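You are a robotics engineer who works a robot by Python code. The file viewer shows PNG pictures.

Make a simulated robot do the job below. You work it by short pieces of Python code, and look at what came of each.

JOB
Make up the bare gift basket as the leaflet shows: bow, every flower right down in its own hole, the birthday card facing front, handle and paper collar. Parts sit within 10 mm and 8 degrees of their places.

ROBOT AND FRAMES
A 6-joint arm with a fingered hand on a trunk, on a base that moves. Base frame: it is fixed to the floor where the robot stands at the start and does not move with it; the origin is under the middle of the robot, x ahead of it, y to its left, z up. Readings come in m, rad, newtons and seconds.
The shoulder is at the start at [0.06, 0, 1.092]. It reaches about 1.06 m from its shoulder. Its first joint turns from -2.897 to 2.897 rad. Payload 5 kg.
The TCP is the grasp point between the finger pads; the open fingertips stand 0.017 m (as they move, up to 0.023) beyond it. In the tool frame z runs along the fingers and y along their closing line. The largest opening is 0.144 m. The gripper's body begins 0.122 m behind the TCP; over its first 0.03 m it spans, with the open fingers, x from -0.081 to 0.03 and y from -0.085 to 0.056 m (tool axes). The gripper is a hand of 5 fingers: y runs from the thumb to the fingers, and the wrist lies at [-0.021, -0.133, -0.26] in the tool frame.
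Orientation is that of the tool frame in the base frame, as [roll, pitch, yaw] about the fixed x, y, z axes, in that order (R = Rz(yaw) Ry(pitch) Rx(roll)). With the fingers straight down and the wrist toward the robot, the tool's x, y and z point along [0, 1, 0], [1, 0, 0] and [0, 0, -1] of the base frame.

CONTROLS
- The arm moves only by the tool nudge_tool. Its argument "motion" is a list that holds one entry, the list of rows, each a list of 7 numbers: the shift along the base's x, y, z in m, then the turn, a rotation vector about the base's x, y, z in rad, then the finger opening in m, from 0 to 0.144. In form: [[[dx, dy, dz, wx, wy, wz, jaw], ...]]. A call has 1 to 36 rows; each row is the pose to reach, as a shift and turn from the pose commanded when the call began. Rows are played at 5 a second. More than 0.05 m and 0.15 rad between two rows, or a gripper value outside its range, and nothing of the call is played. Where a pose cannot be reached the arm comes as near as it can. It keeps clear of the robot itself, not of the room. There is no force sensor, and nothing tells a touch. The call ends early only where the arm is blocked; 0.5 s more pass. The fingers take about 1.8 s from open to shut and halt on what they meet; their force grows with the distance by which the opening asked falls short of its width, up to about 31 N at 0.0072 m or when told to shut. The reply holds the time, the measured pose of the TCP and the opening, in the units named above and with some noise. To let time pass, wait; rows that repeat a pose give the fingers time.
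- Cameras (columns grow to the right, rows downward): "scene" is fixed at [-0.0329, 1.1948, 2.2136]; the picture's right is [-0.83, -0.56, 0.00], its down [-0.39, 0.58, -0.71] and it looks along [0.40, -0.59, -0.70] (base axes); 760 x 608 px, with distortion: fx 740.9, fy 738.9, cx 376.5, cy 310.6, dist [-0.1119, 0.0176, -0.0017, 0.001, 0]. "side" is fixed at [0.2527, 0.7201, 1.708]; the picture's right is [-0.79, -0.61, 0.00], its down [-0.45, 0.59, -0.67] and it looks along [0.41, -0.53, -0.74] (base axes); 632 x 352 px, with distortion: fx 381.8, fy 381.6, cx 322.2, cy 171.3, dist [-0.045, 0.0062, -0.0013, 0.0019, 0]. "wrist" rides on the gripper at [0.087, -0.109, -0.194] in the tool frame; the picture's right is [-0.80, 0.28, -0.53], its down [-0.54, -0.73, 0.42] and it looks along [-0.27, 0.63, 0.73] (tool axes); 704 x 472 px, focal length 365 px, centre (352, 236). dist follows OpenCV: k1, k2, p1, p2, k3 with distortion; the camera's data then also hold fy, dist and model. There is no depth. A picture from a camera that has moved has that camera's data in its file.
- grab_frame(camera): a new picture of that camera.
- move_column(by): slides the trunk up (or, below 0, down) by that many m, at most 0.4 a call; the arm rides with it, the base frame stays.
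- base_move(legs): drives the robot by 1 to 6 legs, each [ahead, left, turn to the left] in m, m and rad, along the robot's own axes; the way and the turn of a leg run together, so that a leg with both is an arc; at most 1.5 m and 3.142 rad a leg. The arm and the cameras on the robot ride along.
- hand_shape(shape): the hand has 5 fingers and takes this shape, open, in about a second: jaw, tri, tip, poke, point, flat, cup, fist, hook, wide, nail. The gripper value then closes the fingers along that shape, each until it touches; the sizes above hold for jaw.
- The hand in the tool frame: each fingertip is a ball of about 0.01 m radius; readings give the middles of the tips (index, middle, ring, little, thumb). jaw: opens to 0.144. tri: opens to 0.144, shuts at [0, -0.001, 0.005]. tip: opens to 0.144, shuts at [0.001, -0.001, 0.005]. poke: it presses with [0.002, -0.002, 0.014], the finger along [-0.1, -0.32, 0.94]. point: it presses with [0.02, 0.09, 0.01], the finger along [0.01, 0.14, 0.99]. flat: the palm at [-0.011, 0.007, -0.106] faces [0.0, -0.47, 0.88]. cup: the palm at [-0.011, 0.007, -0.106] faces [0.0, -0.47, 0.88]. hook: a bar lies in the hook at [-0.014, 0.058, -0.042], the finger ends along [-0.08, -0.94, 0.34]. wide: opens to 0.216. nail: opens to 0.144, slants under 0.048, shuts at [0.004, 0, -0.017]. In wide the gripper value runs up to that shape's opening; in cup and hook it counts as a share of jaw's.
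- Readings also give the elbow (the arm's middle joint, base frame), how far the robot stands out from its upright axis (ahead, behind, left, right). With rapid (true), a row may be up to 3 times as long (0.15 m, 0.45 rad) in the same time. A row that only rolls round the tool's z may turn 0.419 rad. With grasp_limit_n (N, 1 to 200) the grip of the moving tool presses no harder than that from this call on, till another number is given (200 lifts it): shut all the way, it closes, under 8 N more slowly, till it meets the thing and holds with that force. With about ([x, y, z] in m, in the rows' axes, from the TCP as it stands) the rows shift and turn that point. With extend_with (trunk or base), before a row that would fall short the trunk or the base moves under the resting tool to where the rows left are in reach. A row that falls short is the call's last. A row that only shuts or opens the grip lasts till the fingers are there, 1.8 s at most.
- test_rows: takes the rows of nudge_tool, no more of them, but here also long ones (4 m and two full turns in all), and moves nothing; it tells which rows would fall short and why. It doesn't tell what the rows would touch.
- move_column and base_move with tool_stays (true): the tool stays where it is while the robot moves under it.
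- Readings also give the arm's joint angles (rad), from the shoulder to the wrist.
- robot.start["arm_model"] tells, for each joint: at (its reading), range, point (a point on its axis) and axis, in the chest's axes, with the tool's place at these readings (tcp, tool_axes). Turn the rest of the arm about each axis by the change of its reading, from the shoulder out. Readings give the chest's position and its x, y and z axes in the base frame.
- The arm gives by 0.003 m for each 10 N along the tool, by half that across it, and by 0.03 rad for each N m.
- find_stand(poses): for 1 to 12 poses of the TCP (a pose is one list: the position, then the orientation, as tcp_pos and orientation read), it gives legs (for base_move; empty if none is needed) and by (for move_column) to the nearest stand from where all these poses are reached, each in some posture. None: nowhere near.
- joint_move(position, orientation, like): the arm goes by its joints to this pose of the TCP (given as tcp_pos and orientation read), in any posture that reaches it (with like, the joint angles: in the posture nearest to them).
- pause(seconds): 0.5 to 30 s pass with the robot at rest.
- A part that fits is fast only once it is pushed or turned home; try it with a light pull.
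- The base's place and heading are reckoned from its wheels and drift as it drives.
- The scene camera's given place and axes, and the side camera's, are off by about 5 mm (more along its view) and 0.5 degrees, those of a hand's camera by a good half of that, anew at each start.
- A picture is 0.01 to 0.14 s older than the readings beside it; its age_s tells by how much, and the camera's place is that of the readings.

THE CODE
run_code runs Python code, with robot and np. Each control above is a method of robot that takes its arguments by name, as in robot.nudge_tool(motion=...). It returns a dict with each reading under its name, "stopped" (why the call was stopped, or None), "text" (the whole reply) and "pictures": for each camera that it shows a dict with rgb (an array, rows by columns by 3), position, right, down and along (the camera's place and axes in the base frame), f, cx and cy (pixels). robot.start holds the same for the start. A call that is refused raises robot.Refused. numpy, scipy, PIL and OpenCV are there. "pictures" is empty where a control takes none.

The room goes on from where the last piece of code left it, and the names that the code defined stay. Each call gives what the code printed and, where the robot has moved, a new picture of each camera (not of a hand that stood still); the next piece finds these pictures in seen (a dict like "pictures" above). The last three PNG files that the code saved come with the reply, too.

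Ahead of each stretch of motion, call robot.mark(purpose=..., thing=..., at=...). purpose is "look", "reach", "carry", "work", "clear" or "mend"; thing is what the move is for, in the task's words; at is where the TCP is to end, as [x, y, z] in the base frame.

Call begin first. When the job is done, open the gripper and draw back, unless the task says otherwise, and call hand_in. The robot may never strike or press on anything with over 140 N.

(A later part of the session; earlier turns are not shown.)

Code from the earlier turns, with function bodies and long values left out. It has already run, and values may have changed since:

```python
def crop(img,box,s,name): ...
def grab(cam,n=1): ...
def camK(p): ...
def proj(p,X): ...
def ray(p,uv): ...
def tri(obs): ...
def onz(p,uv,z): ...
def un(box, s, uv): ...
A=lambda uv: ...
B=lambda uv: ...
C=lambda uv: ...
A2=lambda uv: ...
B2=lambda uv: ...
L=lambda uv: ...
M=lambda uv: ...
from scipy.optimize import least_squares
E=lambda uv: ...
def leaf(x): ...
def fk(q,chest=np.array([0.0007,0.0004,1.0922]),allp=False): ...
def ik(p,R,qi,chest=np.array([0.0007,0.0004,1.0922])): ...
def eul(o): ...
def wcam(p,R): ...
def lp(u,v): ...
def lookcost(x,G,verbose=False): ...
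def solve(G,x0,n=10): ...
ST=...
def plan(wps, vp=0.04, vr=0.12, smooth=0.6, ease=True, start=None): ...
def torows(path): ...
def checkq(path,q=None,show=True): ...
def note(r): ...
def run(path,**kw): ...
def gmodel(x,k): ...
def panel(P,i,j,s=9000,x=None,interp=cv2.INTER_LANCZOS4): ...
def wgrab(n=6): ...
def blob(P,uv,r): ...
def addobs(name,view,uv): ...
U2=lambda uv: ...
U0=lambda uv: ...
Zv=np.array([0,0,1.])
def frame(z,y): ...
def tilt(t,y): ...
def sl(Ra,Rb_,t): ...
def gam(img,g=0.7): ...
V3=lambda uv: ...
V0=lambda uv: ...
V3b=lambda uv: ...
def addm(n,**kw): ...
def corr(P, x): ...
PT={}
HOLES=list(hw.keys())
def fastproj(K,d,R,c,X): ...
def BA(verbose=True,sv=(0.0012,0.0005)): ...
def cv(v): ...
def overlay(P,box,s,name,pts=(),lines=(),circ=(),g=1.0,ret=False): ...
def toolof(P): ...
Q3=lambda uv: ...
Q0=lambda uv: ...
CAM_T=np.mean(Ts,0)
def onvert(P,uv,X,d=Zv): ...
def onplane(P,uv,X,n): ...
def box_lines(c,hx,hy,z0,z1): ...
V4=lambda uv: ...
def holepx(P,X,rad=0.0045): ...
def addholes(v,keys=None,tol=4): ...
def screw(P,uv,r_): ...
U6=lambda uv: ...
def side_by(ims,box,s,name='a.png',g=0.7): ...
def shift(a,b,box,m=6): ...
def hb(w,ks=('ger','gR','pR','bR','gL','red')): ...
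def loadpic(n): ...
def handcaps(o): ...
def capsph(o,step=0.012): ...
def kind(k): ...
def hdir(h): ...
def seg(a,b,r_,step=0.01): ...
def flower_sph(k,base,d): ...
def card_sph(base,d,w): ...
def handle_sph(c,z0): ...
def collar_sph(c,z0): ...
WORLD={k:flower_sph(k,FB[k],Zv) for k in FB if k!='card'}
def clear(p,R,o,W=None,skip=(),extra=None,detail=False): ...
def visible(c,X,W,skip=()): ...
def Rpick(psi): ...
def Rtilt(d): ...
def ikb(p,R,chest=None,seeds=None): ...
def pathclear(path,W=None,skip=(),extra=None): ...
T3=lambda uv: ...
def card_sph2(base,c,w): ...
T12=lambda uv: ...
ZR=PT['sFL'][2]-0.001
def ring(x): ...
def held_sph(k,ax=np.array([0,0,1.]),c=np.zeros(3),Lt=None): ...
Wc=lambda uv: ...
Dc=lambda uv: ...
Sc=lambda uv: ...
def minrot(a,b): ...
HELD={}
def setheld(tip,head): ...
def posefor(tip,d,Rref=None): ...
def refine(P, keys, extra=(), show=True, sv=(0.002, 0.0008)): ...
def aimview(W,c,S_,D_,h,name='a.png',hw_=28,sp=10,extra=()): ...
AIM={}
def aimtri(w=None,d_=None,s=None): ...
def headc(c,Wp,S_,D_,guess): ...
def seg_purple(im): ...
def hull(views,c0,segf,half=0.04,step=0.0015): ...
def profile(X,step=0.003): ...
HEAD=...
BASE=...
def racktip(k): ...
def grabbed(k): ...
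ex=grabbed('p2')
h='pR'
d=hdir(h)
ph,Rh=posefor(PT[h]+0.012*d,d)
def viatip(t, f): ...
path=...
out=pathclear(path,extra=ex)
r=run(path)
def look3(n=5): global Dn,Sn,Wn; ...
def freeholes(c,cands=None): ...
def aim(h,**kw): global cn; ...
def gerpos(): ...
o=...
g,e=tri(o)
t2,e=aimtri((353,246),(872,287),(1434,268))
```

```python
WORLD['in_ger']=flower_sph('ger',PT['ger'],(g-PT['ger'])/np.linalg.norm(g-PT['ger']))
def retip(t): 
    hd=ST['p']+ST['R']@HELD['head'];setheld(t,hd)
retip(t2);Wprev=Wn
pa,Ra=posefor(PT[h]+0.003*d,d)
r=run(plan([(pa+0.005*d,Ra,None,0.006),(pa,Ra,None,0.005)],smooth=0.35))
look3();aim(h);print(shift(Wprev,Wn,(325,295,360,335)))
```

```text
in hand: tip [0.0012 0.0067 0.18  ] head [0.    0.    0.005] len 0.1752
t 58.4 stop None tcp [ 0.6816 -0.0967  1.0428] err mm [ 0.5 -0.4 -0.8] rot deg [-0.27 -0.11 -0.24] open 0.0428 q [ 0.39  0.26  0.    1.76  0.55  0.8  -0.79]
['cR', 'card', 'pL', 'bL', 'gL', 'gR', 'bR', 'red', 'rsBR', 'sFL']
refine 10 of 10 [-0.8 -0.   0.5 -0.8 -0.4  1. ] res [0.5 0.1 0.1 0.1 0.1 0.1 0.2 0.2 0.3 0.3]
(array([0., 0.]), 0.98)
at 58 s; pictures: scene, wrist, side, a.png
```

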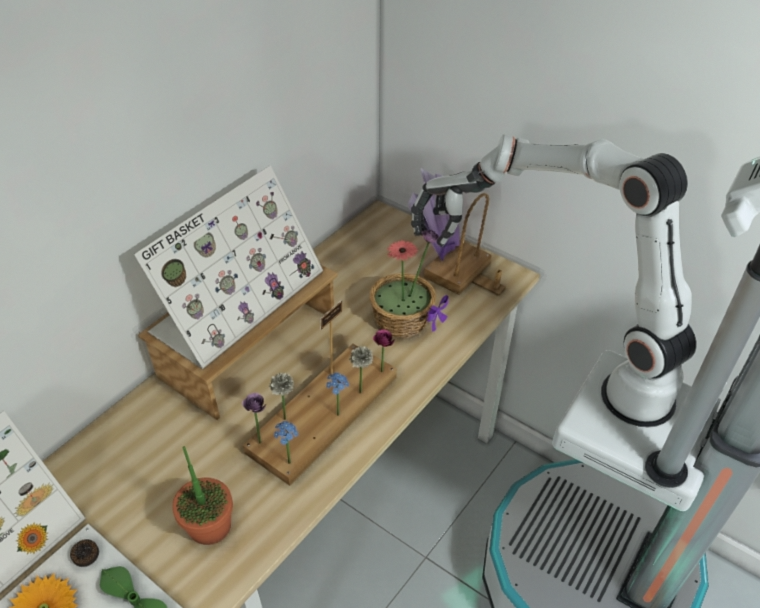

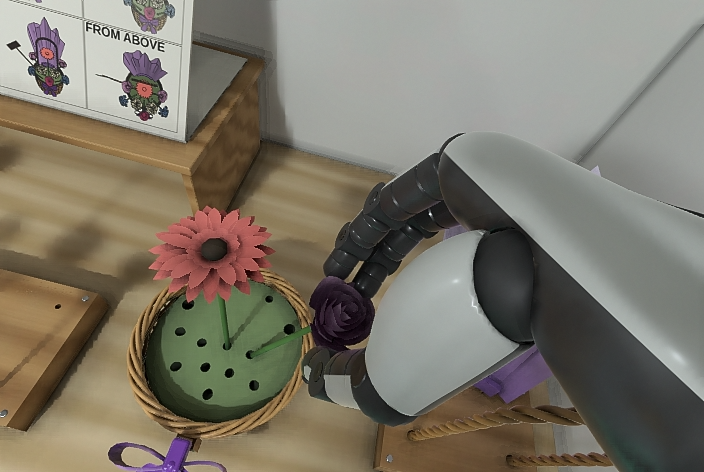

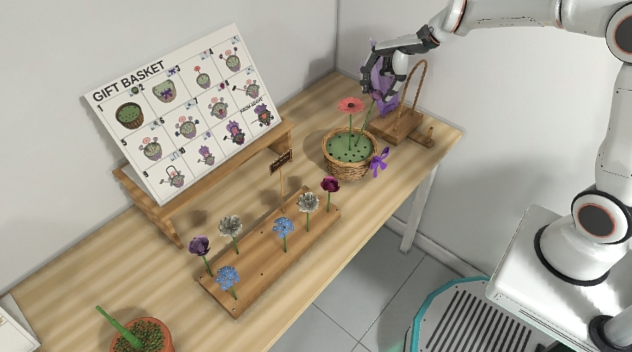

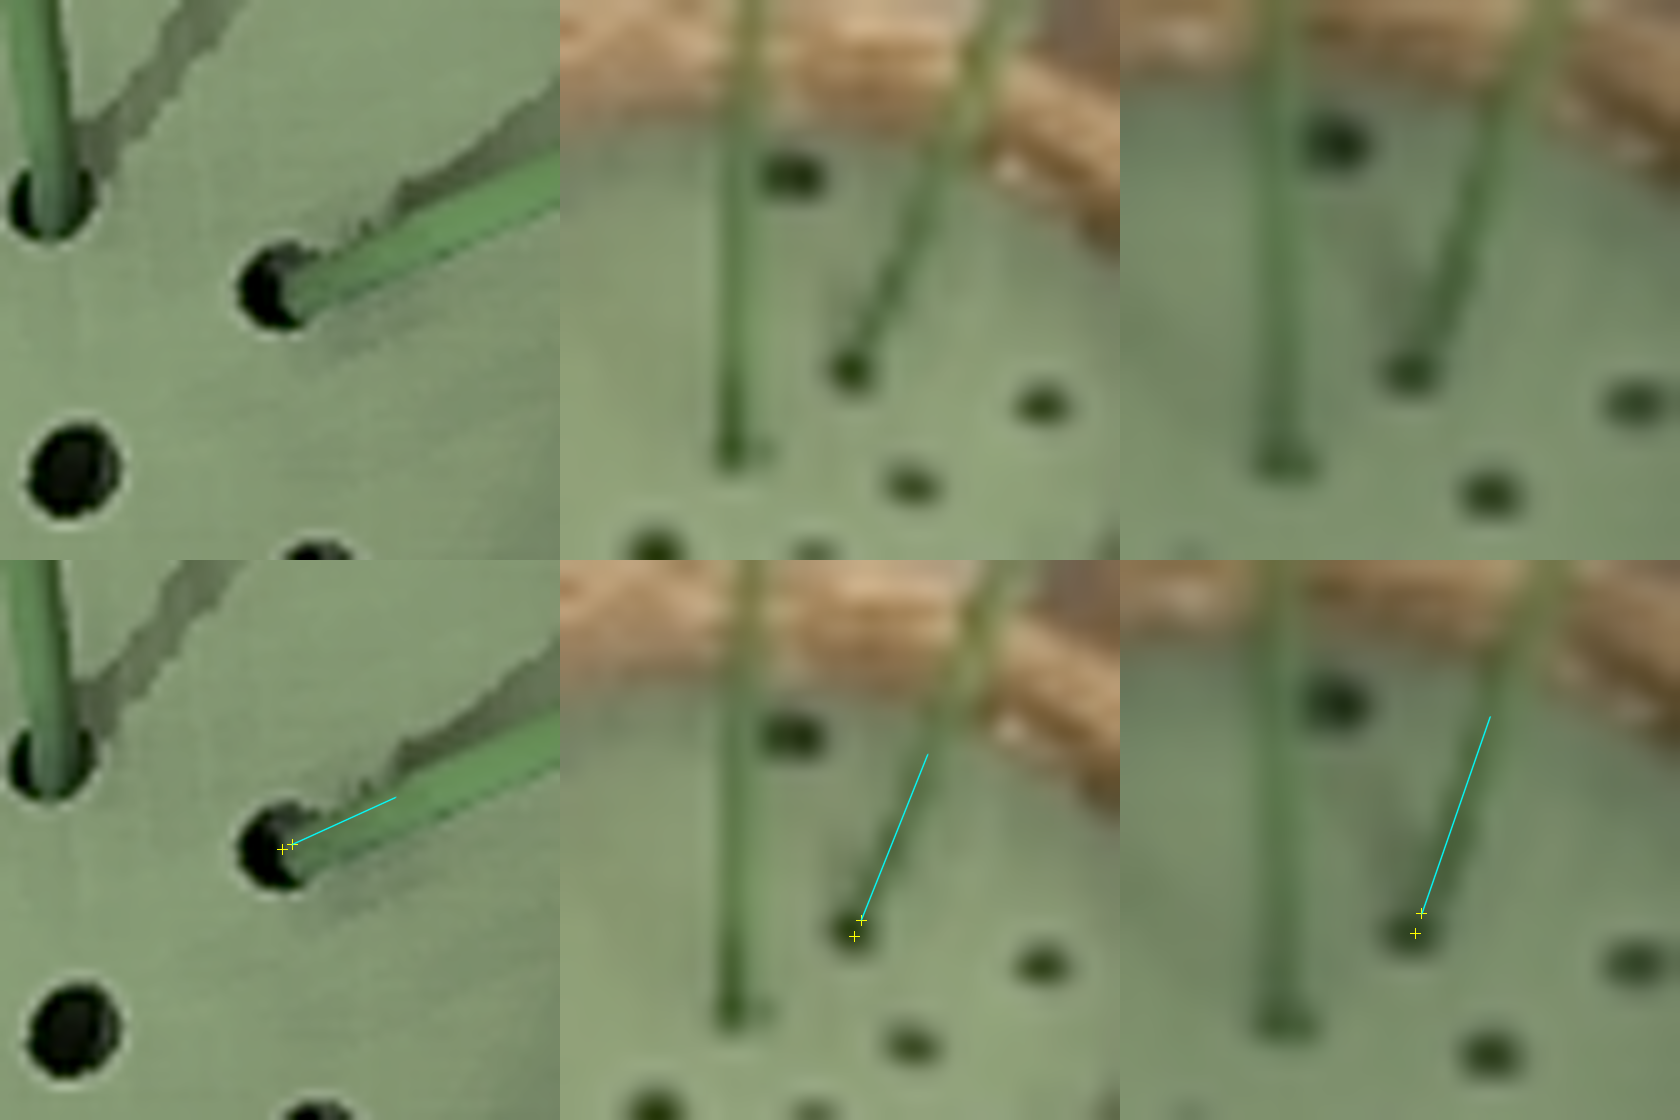

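```python
def tipfrom(w,d_=None,s=None,ww=3.0):
    # tip from the hand camera (trusted most), fixed cameras, and the expected height along the stem
    t0=ST['p']+ST['R']@HELD['tip'];ax=ST['R']@HELD['ax'];o=[]
    for key,uv,off,sg in(('W',w,0,0.2),('D',d_,560,0.3),('S',s,1120,0.3)):
        if uv is not None:box,sc,P=AIM[key];o.append((P,np.array(un(box,sc,(uv[0]-off,uv[1]))),sg))
    r=least_squares(lambda X:np.r_[np.concatenate([(proj(P,X)[0]-u)/sg for P,u,sg in o]),(X-t0)@ax/0.0015],t0,x_scale=0.001)
    print('tip',r.x,'vs expected mm',np.round((r.x-t0)*1000,1),'res',np.round(r.fun,1),'wrist px',o[0][1]);return r.x
def insert(t2,h,depth=0.037,thing=''):
    d=hdir(h) if h in HOLES else None
    dl=PT[h]-t2;h0=-dl@d;dl-=d*(dl@d);print('lateral mm',np.round(dl*1000,1),'height %.4f'%h0)
    p1_=ST['p']+dl;Ra=ST['R'];p2_=p1_-d*(h0+depth)
    robot.mark(purpose='work',thing=thing,at=list(p2_))
    path=[(p1_,Ra,ST['o'])]+plan([(p1_-d*(h0+0.004),Ra,None,0.003),(p2_,Ra,None,0.008)],start=(p1_,Ra,ST['o']),smooth=0.4)
    return run(path)
def after(h,Wp,cp):
    global cn
    look3();cn=refine(Wn,freeholes(cv(Wn),HOLES+['rsFR','rsBR','sFL']));d=hdir(h)
    print('camera went in by %.4f'%(-(cn['position']-cp['position'])@d),'head shift px',shift(Wp,Wn,(325,295,360,335)))
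    side_by([Wp,Wn],(225,255,395,395),5)
t2=tipfrom((304,297),(864,352),(1424,350))
Wp,cp=Wn,cn
r=insert(t2,h,thing='purple rose');print(r['fingertips']);after(h,Wp,cp)
```

```text
tip [ 0.6922 -0.0263  0.8782] vs expected mm [-0.7 -1.5 -0.5] res [-0.  -0.6  1.   1.1  1.3  0.3  0.1] wrist px [251.95 355.25]
lateral mm [0.7 1.4 0.7] height 0.0032
t 60.6 stop None tcp [ 0.6836 -0.0798  1.0087] err mm [-0.9 -0.8  1.3] rot deg [-0.16 -0.13 -0.24] open 0.0439 q [ 0.36  0.29  0.    1.82  0.64  0.71 -0.83]
[[0.0115, 0.0314, 0.0059], [-0.0136, 0.0291, 0.0045], [-0.0353, -0.0076, -0.0932], [-0.0523, -0.007, -0.1003], [0.0006, -0.0344, 0.0039]]
refine 9 of 9 [-0.  -0.8 -2.5 -0.3 -0.7  0.7] res [0.4 0.3 0.1 0.2 0.  0.  0.2 0.1 0.3]
camera went in by 0.0386 head shift px (array([ 0.25 , -0.125]), 0.89)
at 61 s; pictures: scene, wrist, side, a.png
```

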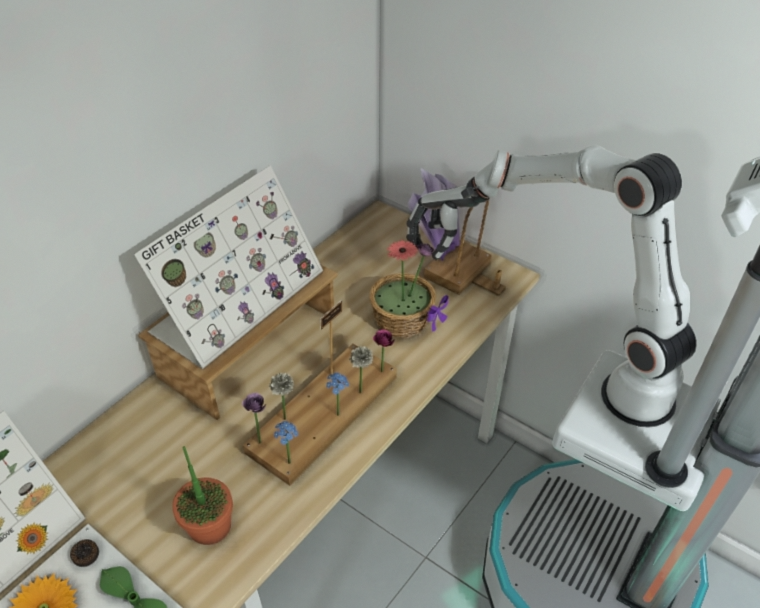

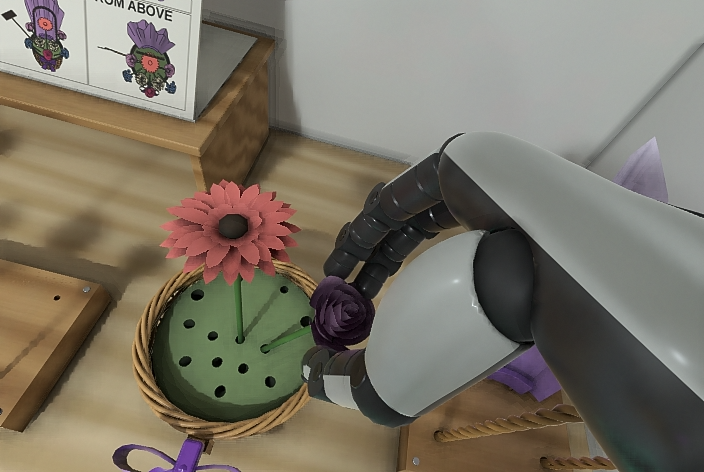

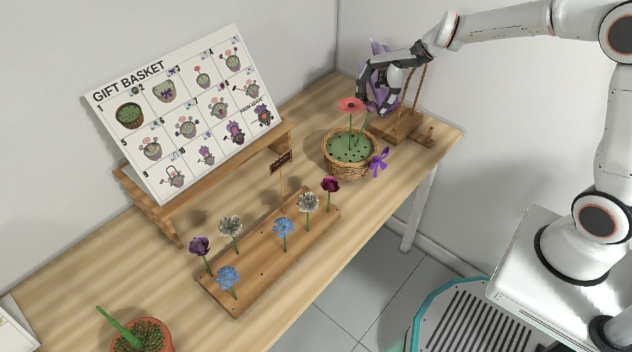

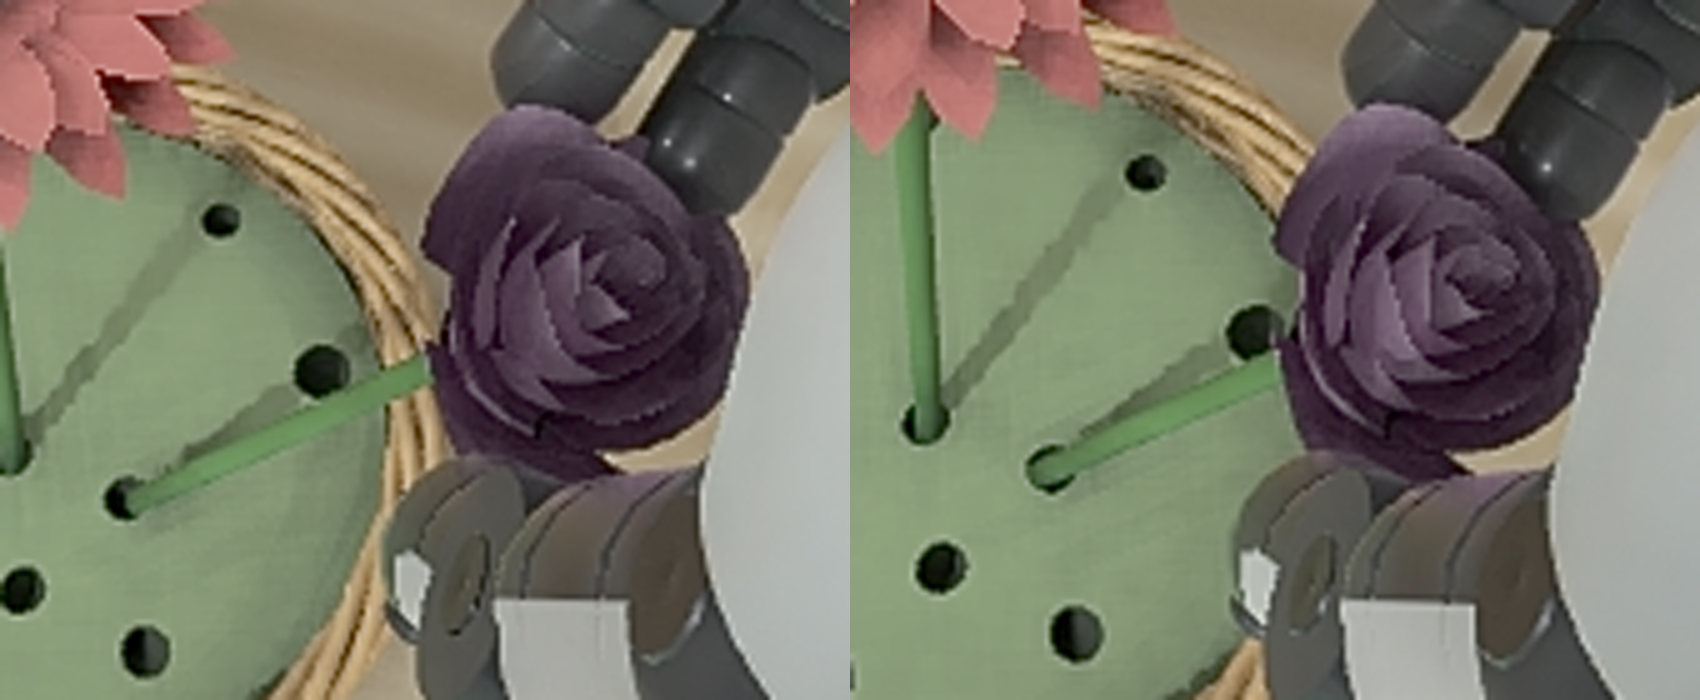

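```python
def lean(h,deg=3.5):
    d=hdir(h);o=d.copy();o[2]=0;o/=np.linalg.norm(o);t=np.arccos(d[2])+np.radians(deg);return o*np.sin(t)+Zv*np.cos(t)
def placed(k,h): WORLD['in_'+h]=flower_sph(k,PT[h],lean(h));HELD.clear()
placed('p2','pR')
def options(k,h,W,psis,show=6):
    L_,r_=kind(k);d=hdir(h);res=[]
    for psi in psis:
        Rp=Rpick(psi);Rq=Rtilt(d)@Rp;pp=HEAD[k]+Zv*0.005;pq=PT[h]+d*(L_+0.005)
        q1,e1=ikb(pp,Rp);q3,e3=ikb(pp+Zv*0.05,Rp);q2,e2=ikb(pq,Rq);q4,e4=ikb(pq+0.06*d,Rq)
        a=clear(pp,Rp,2*r_+0.016,W,skip=(k,));b=clear(pq,Rq,2*r_+0.006,W,skip=(k,))
        print(' ',psi,a,'%.2f'%max(e1,e3),np.round(q1[3:],1),'|',b,'%.2f'%max(e2,e4),np.round(q2[3:],1),visible(pq+d*0.04+Rq@CAM_T,PT[h],W,skip=(k,)))
options('p1','pL',WORLD,range(0,50,10))
```

```text
0 (0.018, 'thumb', 'b1') 0.00 [ 0.5 -0.9  1.3  0.5] | (0.031, 'ring', 'in_ger') 0.00 [ 1.8 -1.1  0.8  0.6] (0.024, 'rim')
  10 (0.02, 'thumb', 'b1') 0.00 [ 0.6 -0.7  1.1  0.4] | (0.034, 'ring2', 'in_ger') 0.00 [ 1.8 -0.9  0.7  0.3] (0.024, 'in_ger')
  20 (0.024, 'thumb', 'b1') 0.00 [ 0.7 -0.5  1.   0.2] | (0.036, 'ring2', 'in_ger') 0.00 [ 1.7 -0.7  0.7 -0. ] (0.024, 'in_ger')
  30 (0.029, 'thumb', 'b1') 0.00 [ 0.7 -0.4  0.9 -0. ] | (0.037, 'ring2', 'in_ger') 0.00 [ 1.7 -0.5  0.7 -0.4] (0.024, 'in_ger')
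  40 (0.024, 'thumb', 'g1') 0.00 [ 0.7 -0.2  0.9 -0.3] | (0.031, 'thumb', 'in_ger') 0.00 [ 1.6 -0.3  0.8 -0.8] (0.024, 'in_ger')
at 61 s; pictures: none, as the robot has not moved
```

```python
def release(h,o,thing):
    d=hdir(h);robot.mark(purpose='clear',thing=thing,at=list(ST['p']+0.05*d))
    return run([(ST['p'].copy(),ST['R'],o)])
def show_grip(k):
    global Wg;Wg=wgrab(4);p,R=toolof(Wg);print(ST['last']['fingertips'])
    overlay(cv(Wg),(240,235,410,400),4,'a.png',pts=[HEAD[k],[*BASE[k],ZR]],g=0.8)
k='p1';Rp=Rpick(28);pg=HEAD[k]+[0,0,0.005];d=hdir('pR')
st=(ST['p'],ST['R'],0.062)
path=plan([(ST['p']+0.05*d,None,0.062,0.025),([0.665,-0.04,1.11],sl(ST['R'],Rp,0.25),0.064),([0.67,0.28,1.125],sl(ST['R'],Rp,0.8),0.064),([0.715,0.50,1.07],Rp,0.064),(pg+[0,0,0.04],Rp,0.064),(pg,Rp,0.064,0.02)],smooth=0.5,start=st,vp=0.046)
checkq(path);out=pathclear(path,skip=(k,'in_pR'));print([(a[0],a[2]) for a in out])
assert min(a[0] for a in out)>0.012
release('pR',0.062,'purple rose')
robot.mark(purpose='reach',thing='purple rose',at=list(pg))
r=run(path+[(pg,Rp,0.012)],grasp_limit_n=8);show_grip(k)
```

```text
n 21 maxerr 0.0000 maxstep 0.18 min|q5| 0.71 end [-0.68  0.97  0.    0.73 -0.41  0.95  0.02]
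min clearance (0.027, 'middle2', 'collar') row 1 of 21
[(0.029, 'in_ger'), (0.027, 'collar'), (0.032, 'in_ger'), (0.037, 'in_ger'), (0.044, 'in_ger'), (0.047, 'in_ger'), (0.058, 'in_ger'), (0.089, 'in_ger'), (0.075, 'card'), (0.047, 'card'), (0.039, 'card'), (0.037, 'card'), (0.033, 'card'), (0.058, 'card'), (0.08, 'card'), (0.072, 'g1'), (0.067, 'g1'), (0.052, 'g1'), (0.042, 'b1'), (0.031, 'b1'), (0.027, 'b1')]
t 62.1 stop None tcp [ 0.6833 -0.0802  1.0073] err mm [-1.2 -1.2 -0.1] rot deg [-0.26 -0.06 -0.28] open 0.0623 q [ 0.36  0.29  0.    1.82  0.64  0.71 -0.83]
t 68.8 stop None tcp [0.7326 0.5393 0.9859] err mm [ 0.8  0.8 -0.1] rot deg [-0.07  0.    0.09] open 0.0432 q [-0.68  0.96  0.    0.75 -0.41  0.94  0.01]
[[0.0126, 0.0312, 0.0065], [-0.0127, 0.0303, 0.0049], [-0.0357, -0.0078, -0.0917], [-0.0525, -0.0075, -0.1004], [-0.0003, -0.0354, 0.0047]]
at 69 s; pictures: scene, wrist, side, a.png
```

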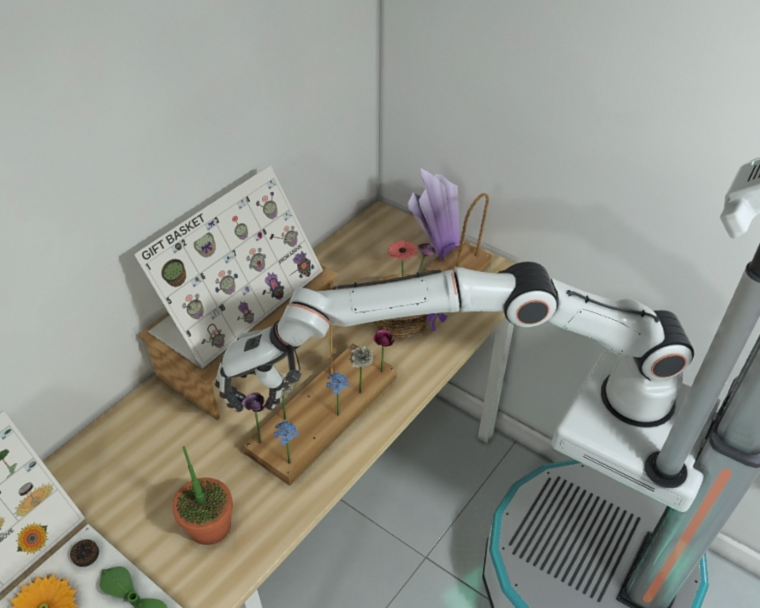

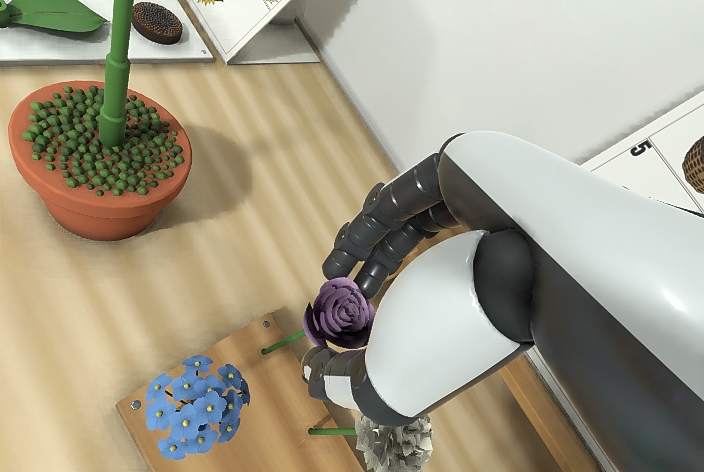

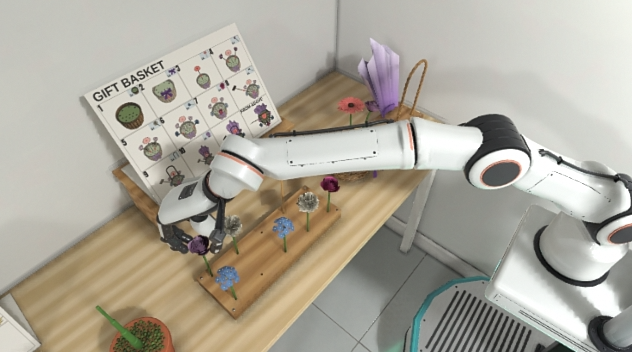

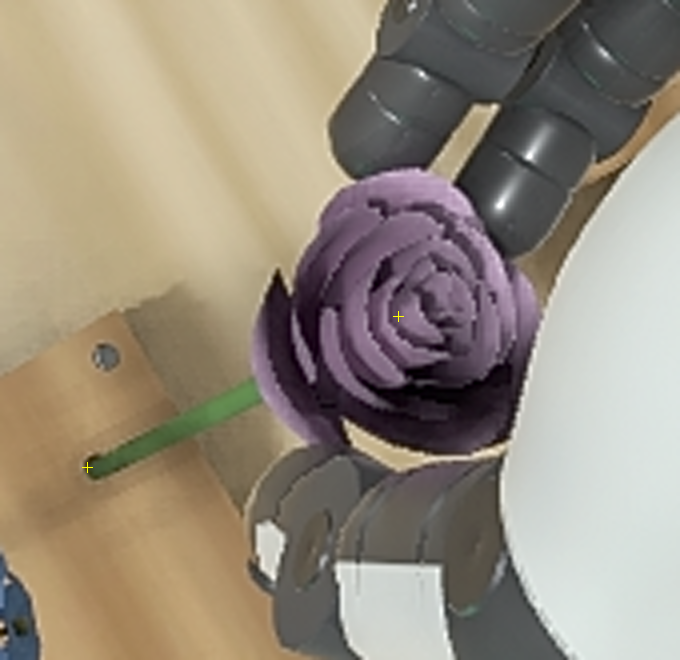

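```python
ex=grabbed('p1');h='pL';d=hdir(h)
ph,Rh=posefor(PT[h]+0.010*d,d)
path=plan([(ST['p']+[-0.001,0,0.04],None,None,0.016),viatip([0.695,0.51,0.90],0.0),viatip([0.678,0.42,0.96],0.1),viatip([0.678,0.29,0.985],0.3),viatip([0.682,0.15,0.97],0.7),(ph+0.035*d,Rh,None),(ph,Rh,None,0.018)],smooth=0.5,vp=0.045)
Q=checkq(path);out=pathclear(path,extra=ex);print([(a[0],a[2]) for a in out])
assert min(a[0] for a in out)>0.011
t=robot.test_rows(motion=[torows(path)])['text'];print(t[:200]);assert t.startswith('every row')
robot.mark(purpose='carry',thing='purple rose',at=list(posefor(PT[h]-0.035*d,d)[0]))
r=run(path);look3();aim(h)
```

```text
in hand: tip [-0.0011  0.0052  0.1823] head [0.    0.    0.005] len 0.1774
n 18 maxerr 0.0000 maxstep 0.13 min|q5| 0.86 end [-0.25  0.29  0.    1.61 -0.54  0.86 -0.39]
min clearance (0.012, 'held', 'g1') row 5 of 18
[(0.036, 'g1'), (0.04, 'g1'), (0.047, 'g1'), (0.042, 'g1'), (0.028, 'g1'), (0.012, 'g1'), (0.016, 'g1'), (0.022, 'b2'), (0.029, 'b2'), (0.024, 'g2'), (0.023, 'card'), (0.034, 'red'), (0.057, 'red'), (0.044, 'rim'), (0.027, 'rim'), (0.033, 'rim'), (0.027, 'in_ger'), (0.023, 'in_ger')]
every row is in reach
fingertips at the last pose, as now bent (base frame): [[0.713, 0.124, 1.036], [0.725, 0.103, 1.046], [0.701, 0.108, 1.15], [0.708, 0.099, 1.163], [0.66, 0.087, 1.055]]
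t 73.0 stop None tcp [0.6907 0.101  1.0526] err mm [-0.8 -2.6  0.7] rot deg [-0.18  0.24 -0.02] open 0.0433 q [-0.25  0.3   0.    1.6  -0.54  0.86 -0.39]
['hL', 'hR', 'card', 'bL', 'gL', 'gR', 'bR', 'red', 'rsFR', 'rsBR']
refine 10 of 10 [-1.6  1.2 -1.2 -0.4 -0.8  0.6] res [0.4 0.9 0.3 0.2 0.1 0.1 0.  0.3 0.1 0.2]
at 73 s; pictures: scene, wrist, side, a.png
```

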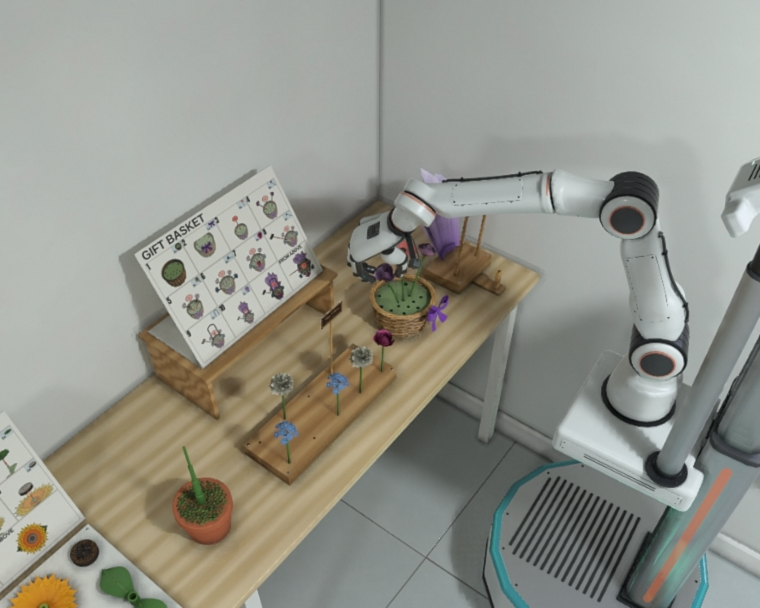

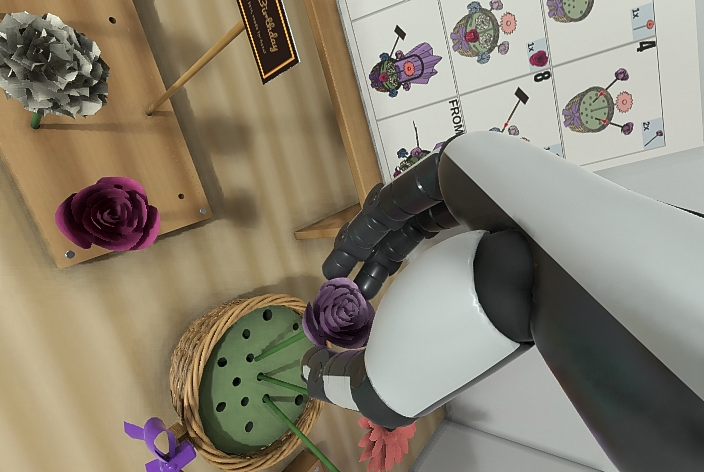

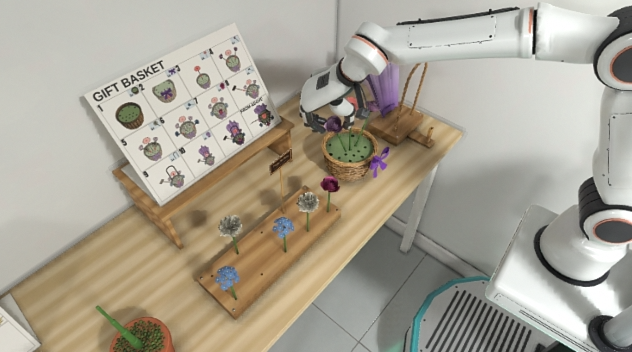

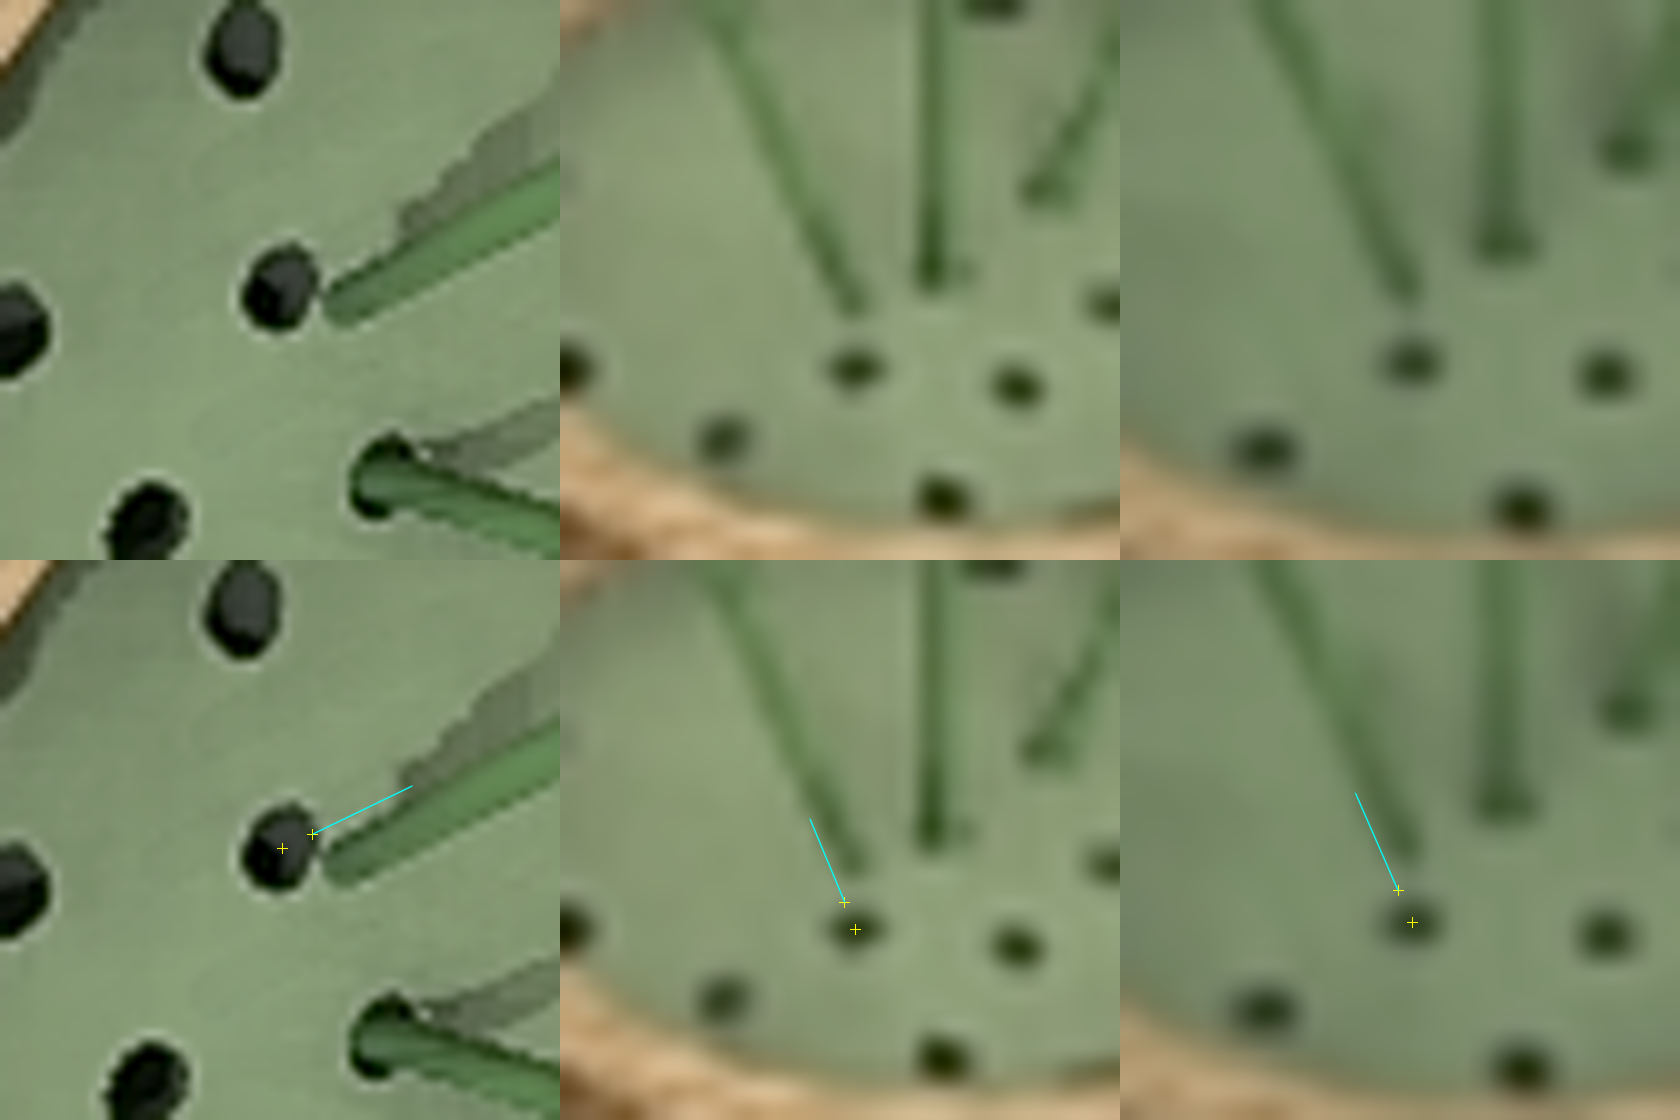

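```python
def to_mouth(t,h,gap=0.003):
    global TC,Wprev
    K,dd,R,c=camK(cn);TC=R@(t-c);Wprev=Wn;retip(t);d=hdir(h)
    pa,Ra=posefor(PT[h]+gap*d,d)
    r=run(plan([(pa+0.004*d,Ra,None,0.006),(pa,Ra,None,0.005)],smooth=0.35))
    look3();aim(h,name='b.png');K,dd,R,c=camK(cn);t2=c+R.T@TC
    print('tip now vs expected mm',np.round((t2-ST['p']-ST['R']@HELD['tip'])*1000,1),'head shift',shift(Wprev,Wn,(325,295,360,335)))
    return t2
t1=tipfrom((345,306),(854,305),(1406,289))
t2=to_mouth(t1,h);Wp,cp=Wn,cn
r=insert(t2,h,thing='purple rose');print(r['fingertips']);after(h,Wp,cp)
```

```text
tip [0.6963 0.0264 0.8879] vs expected mm [ 0.6 -3.7  2.9] res [0.6 0.  0.4 1.3 0.7 1.1 0.8] wrist px [256.05 359.15]
in hand: tip [-0.0054  0.0036  0.1812] head [ 0.    -0.     0.005] len 0.1763
t 74.1 stop None tcp [0.6914 0.0988 1.0451] err mm [-0.3 -1.4  0.5] rot deg [0.07 0.23 0.12] open 0.0433 q [-0.23  0.3   0.    1.62 -0.48  0.83 -0.42]
['hL', 'hR', 'card', 'bL', 'gL', 'gR', 'bR', 'red', 'rsFR', 'rsBR']
refine 10 of 10 [-0.7  1.2 -0.4 -0.1 -0.3 -0.4] res [0.3 0.3 0.2 0.5 0.1 0.  0.1 0.2 0.1 0.2]
tip now vs expected mm [ 0.5  1.  -0.4] head shift (array([0.75 , 0.125]), 0.93)
lateral mm [-0.5 -1.   0.4] height 0.0030
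t 76.4 stop None tcp [0.6912 0.0821 1.0095] err mm [-0.9 -1.   1.1] rot deg [0.07 0.1  0.05] open 0.0429 q [-0.2   0.31  0.    1.69 -0.46  0.73 -0.39]
[[0.0126, 0.0312, 0.0065], [-0.0136, 0.03, 0.0051], [-0.0354, -0.006, -0.093], [-0.0518, -0.0069, -0.1008], [0.0009, -0.0355, 0.0041]]
refine 9 of 9 [-1.6  1.2  0.3 -0.5 -0.4  0.3] res [0.4 0.3 0.6 0.1 0.1 0.2 0.2 0.1 0.3]
camera went in by 0.0395 head shift px (array([-1.   ,  0.125]), 0.96)
at 76 s; pictures: scene, wrist, side, b.png, a.png
```

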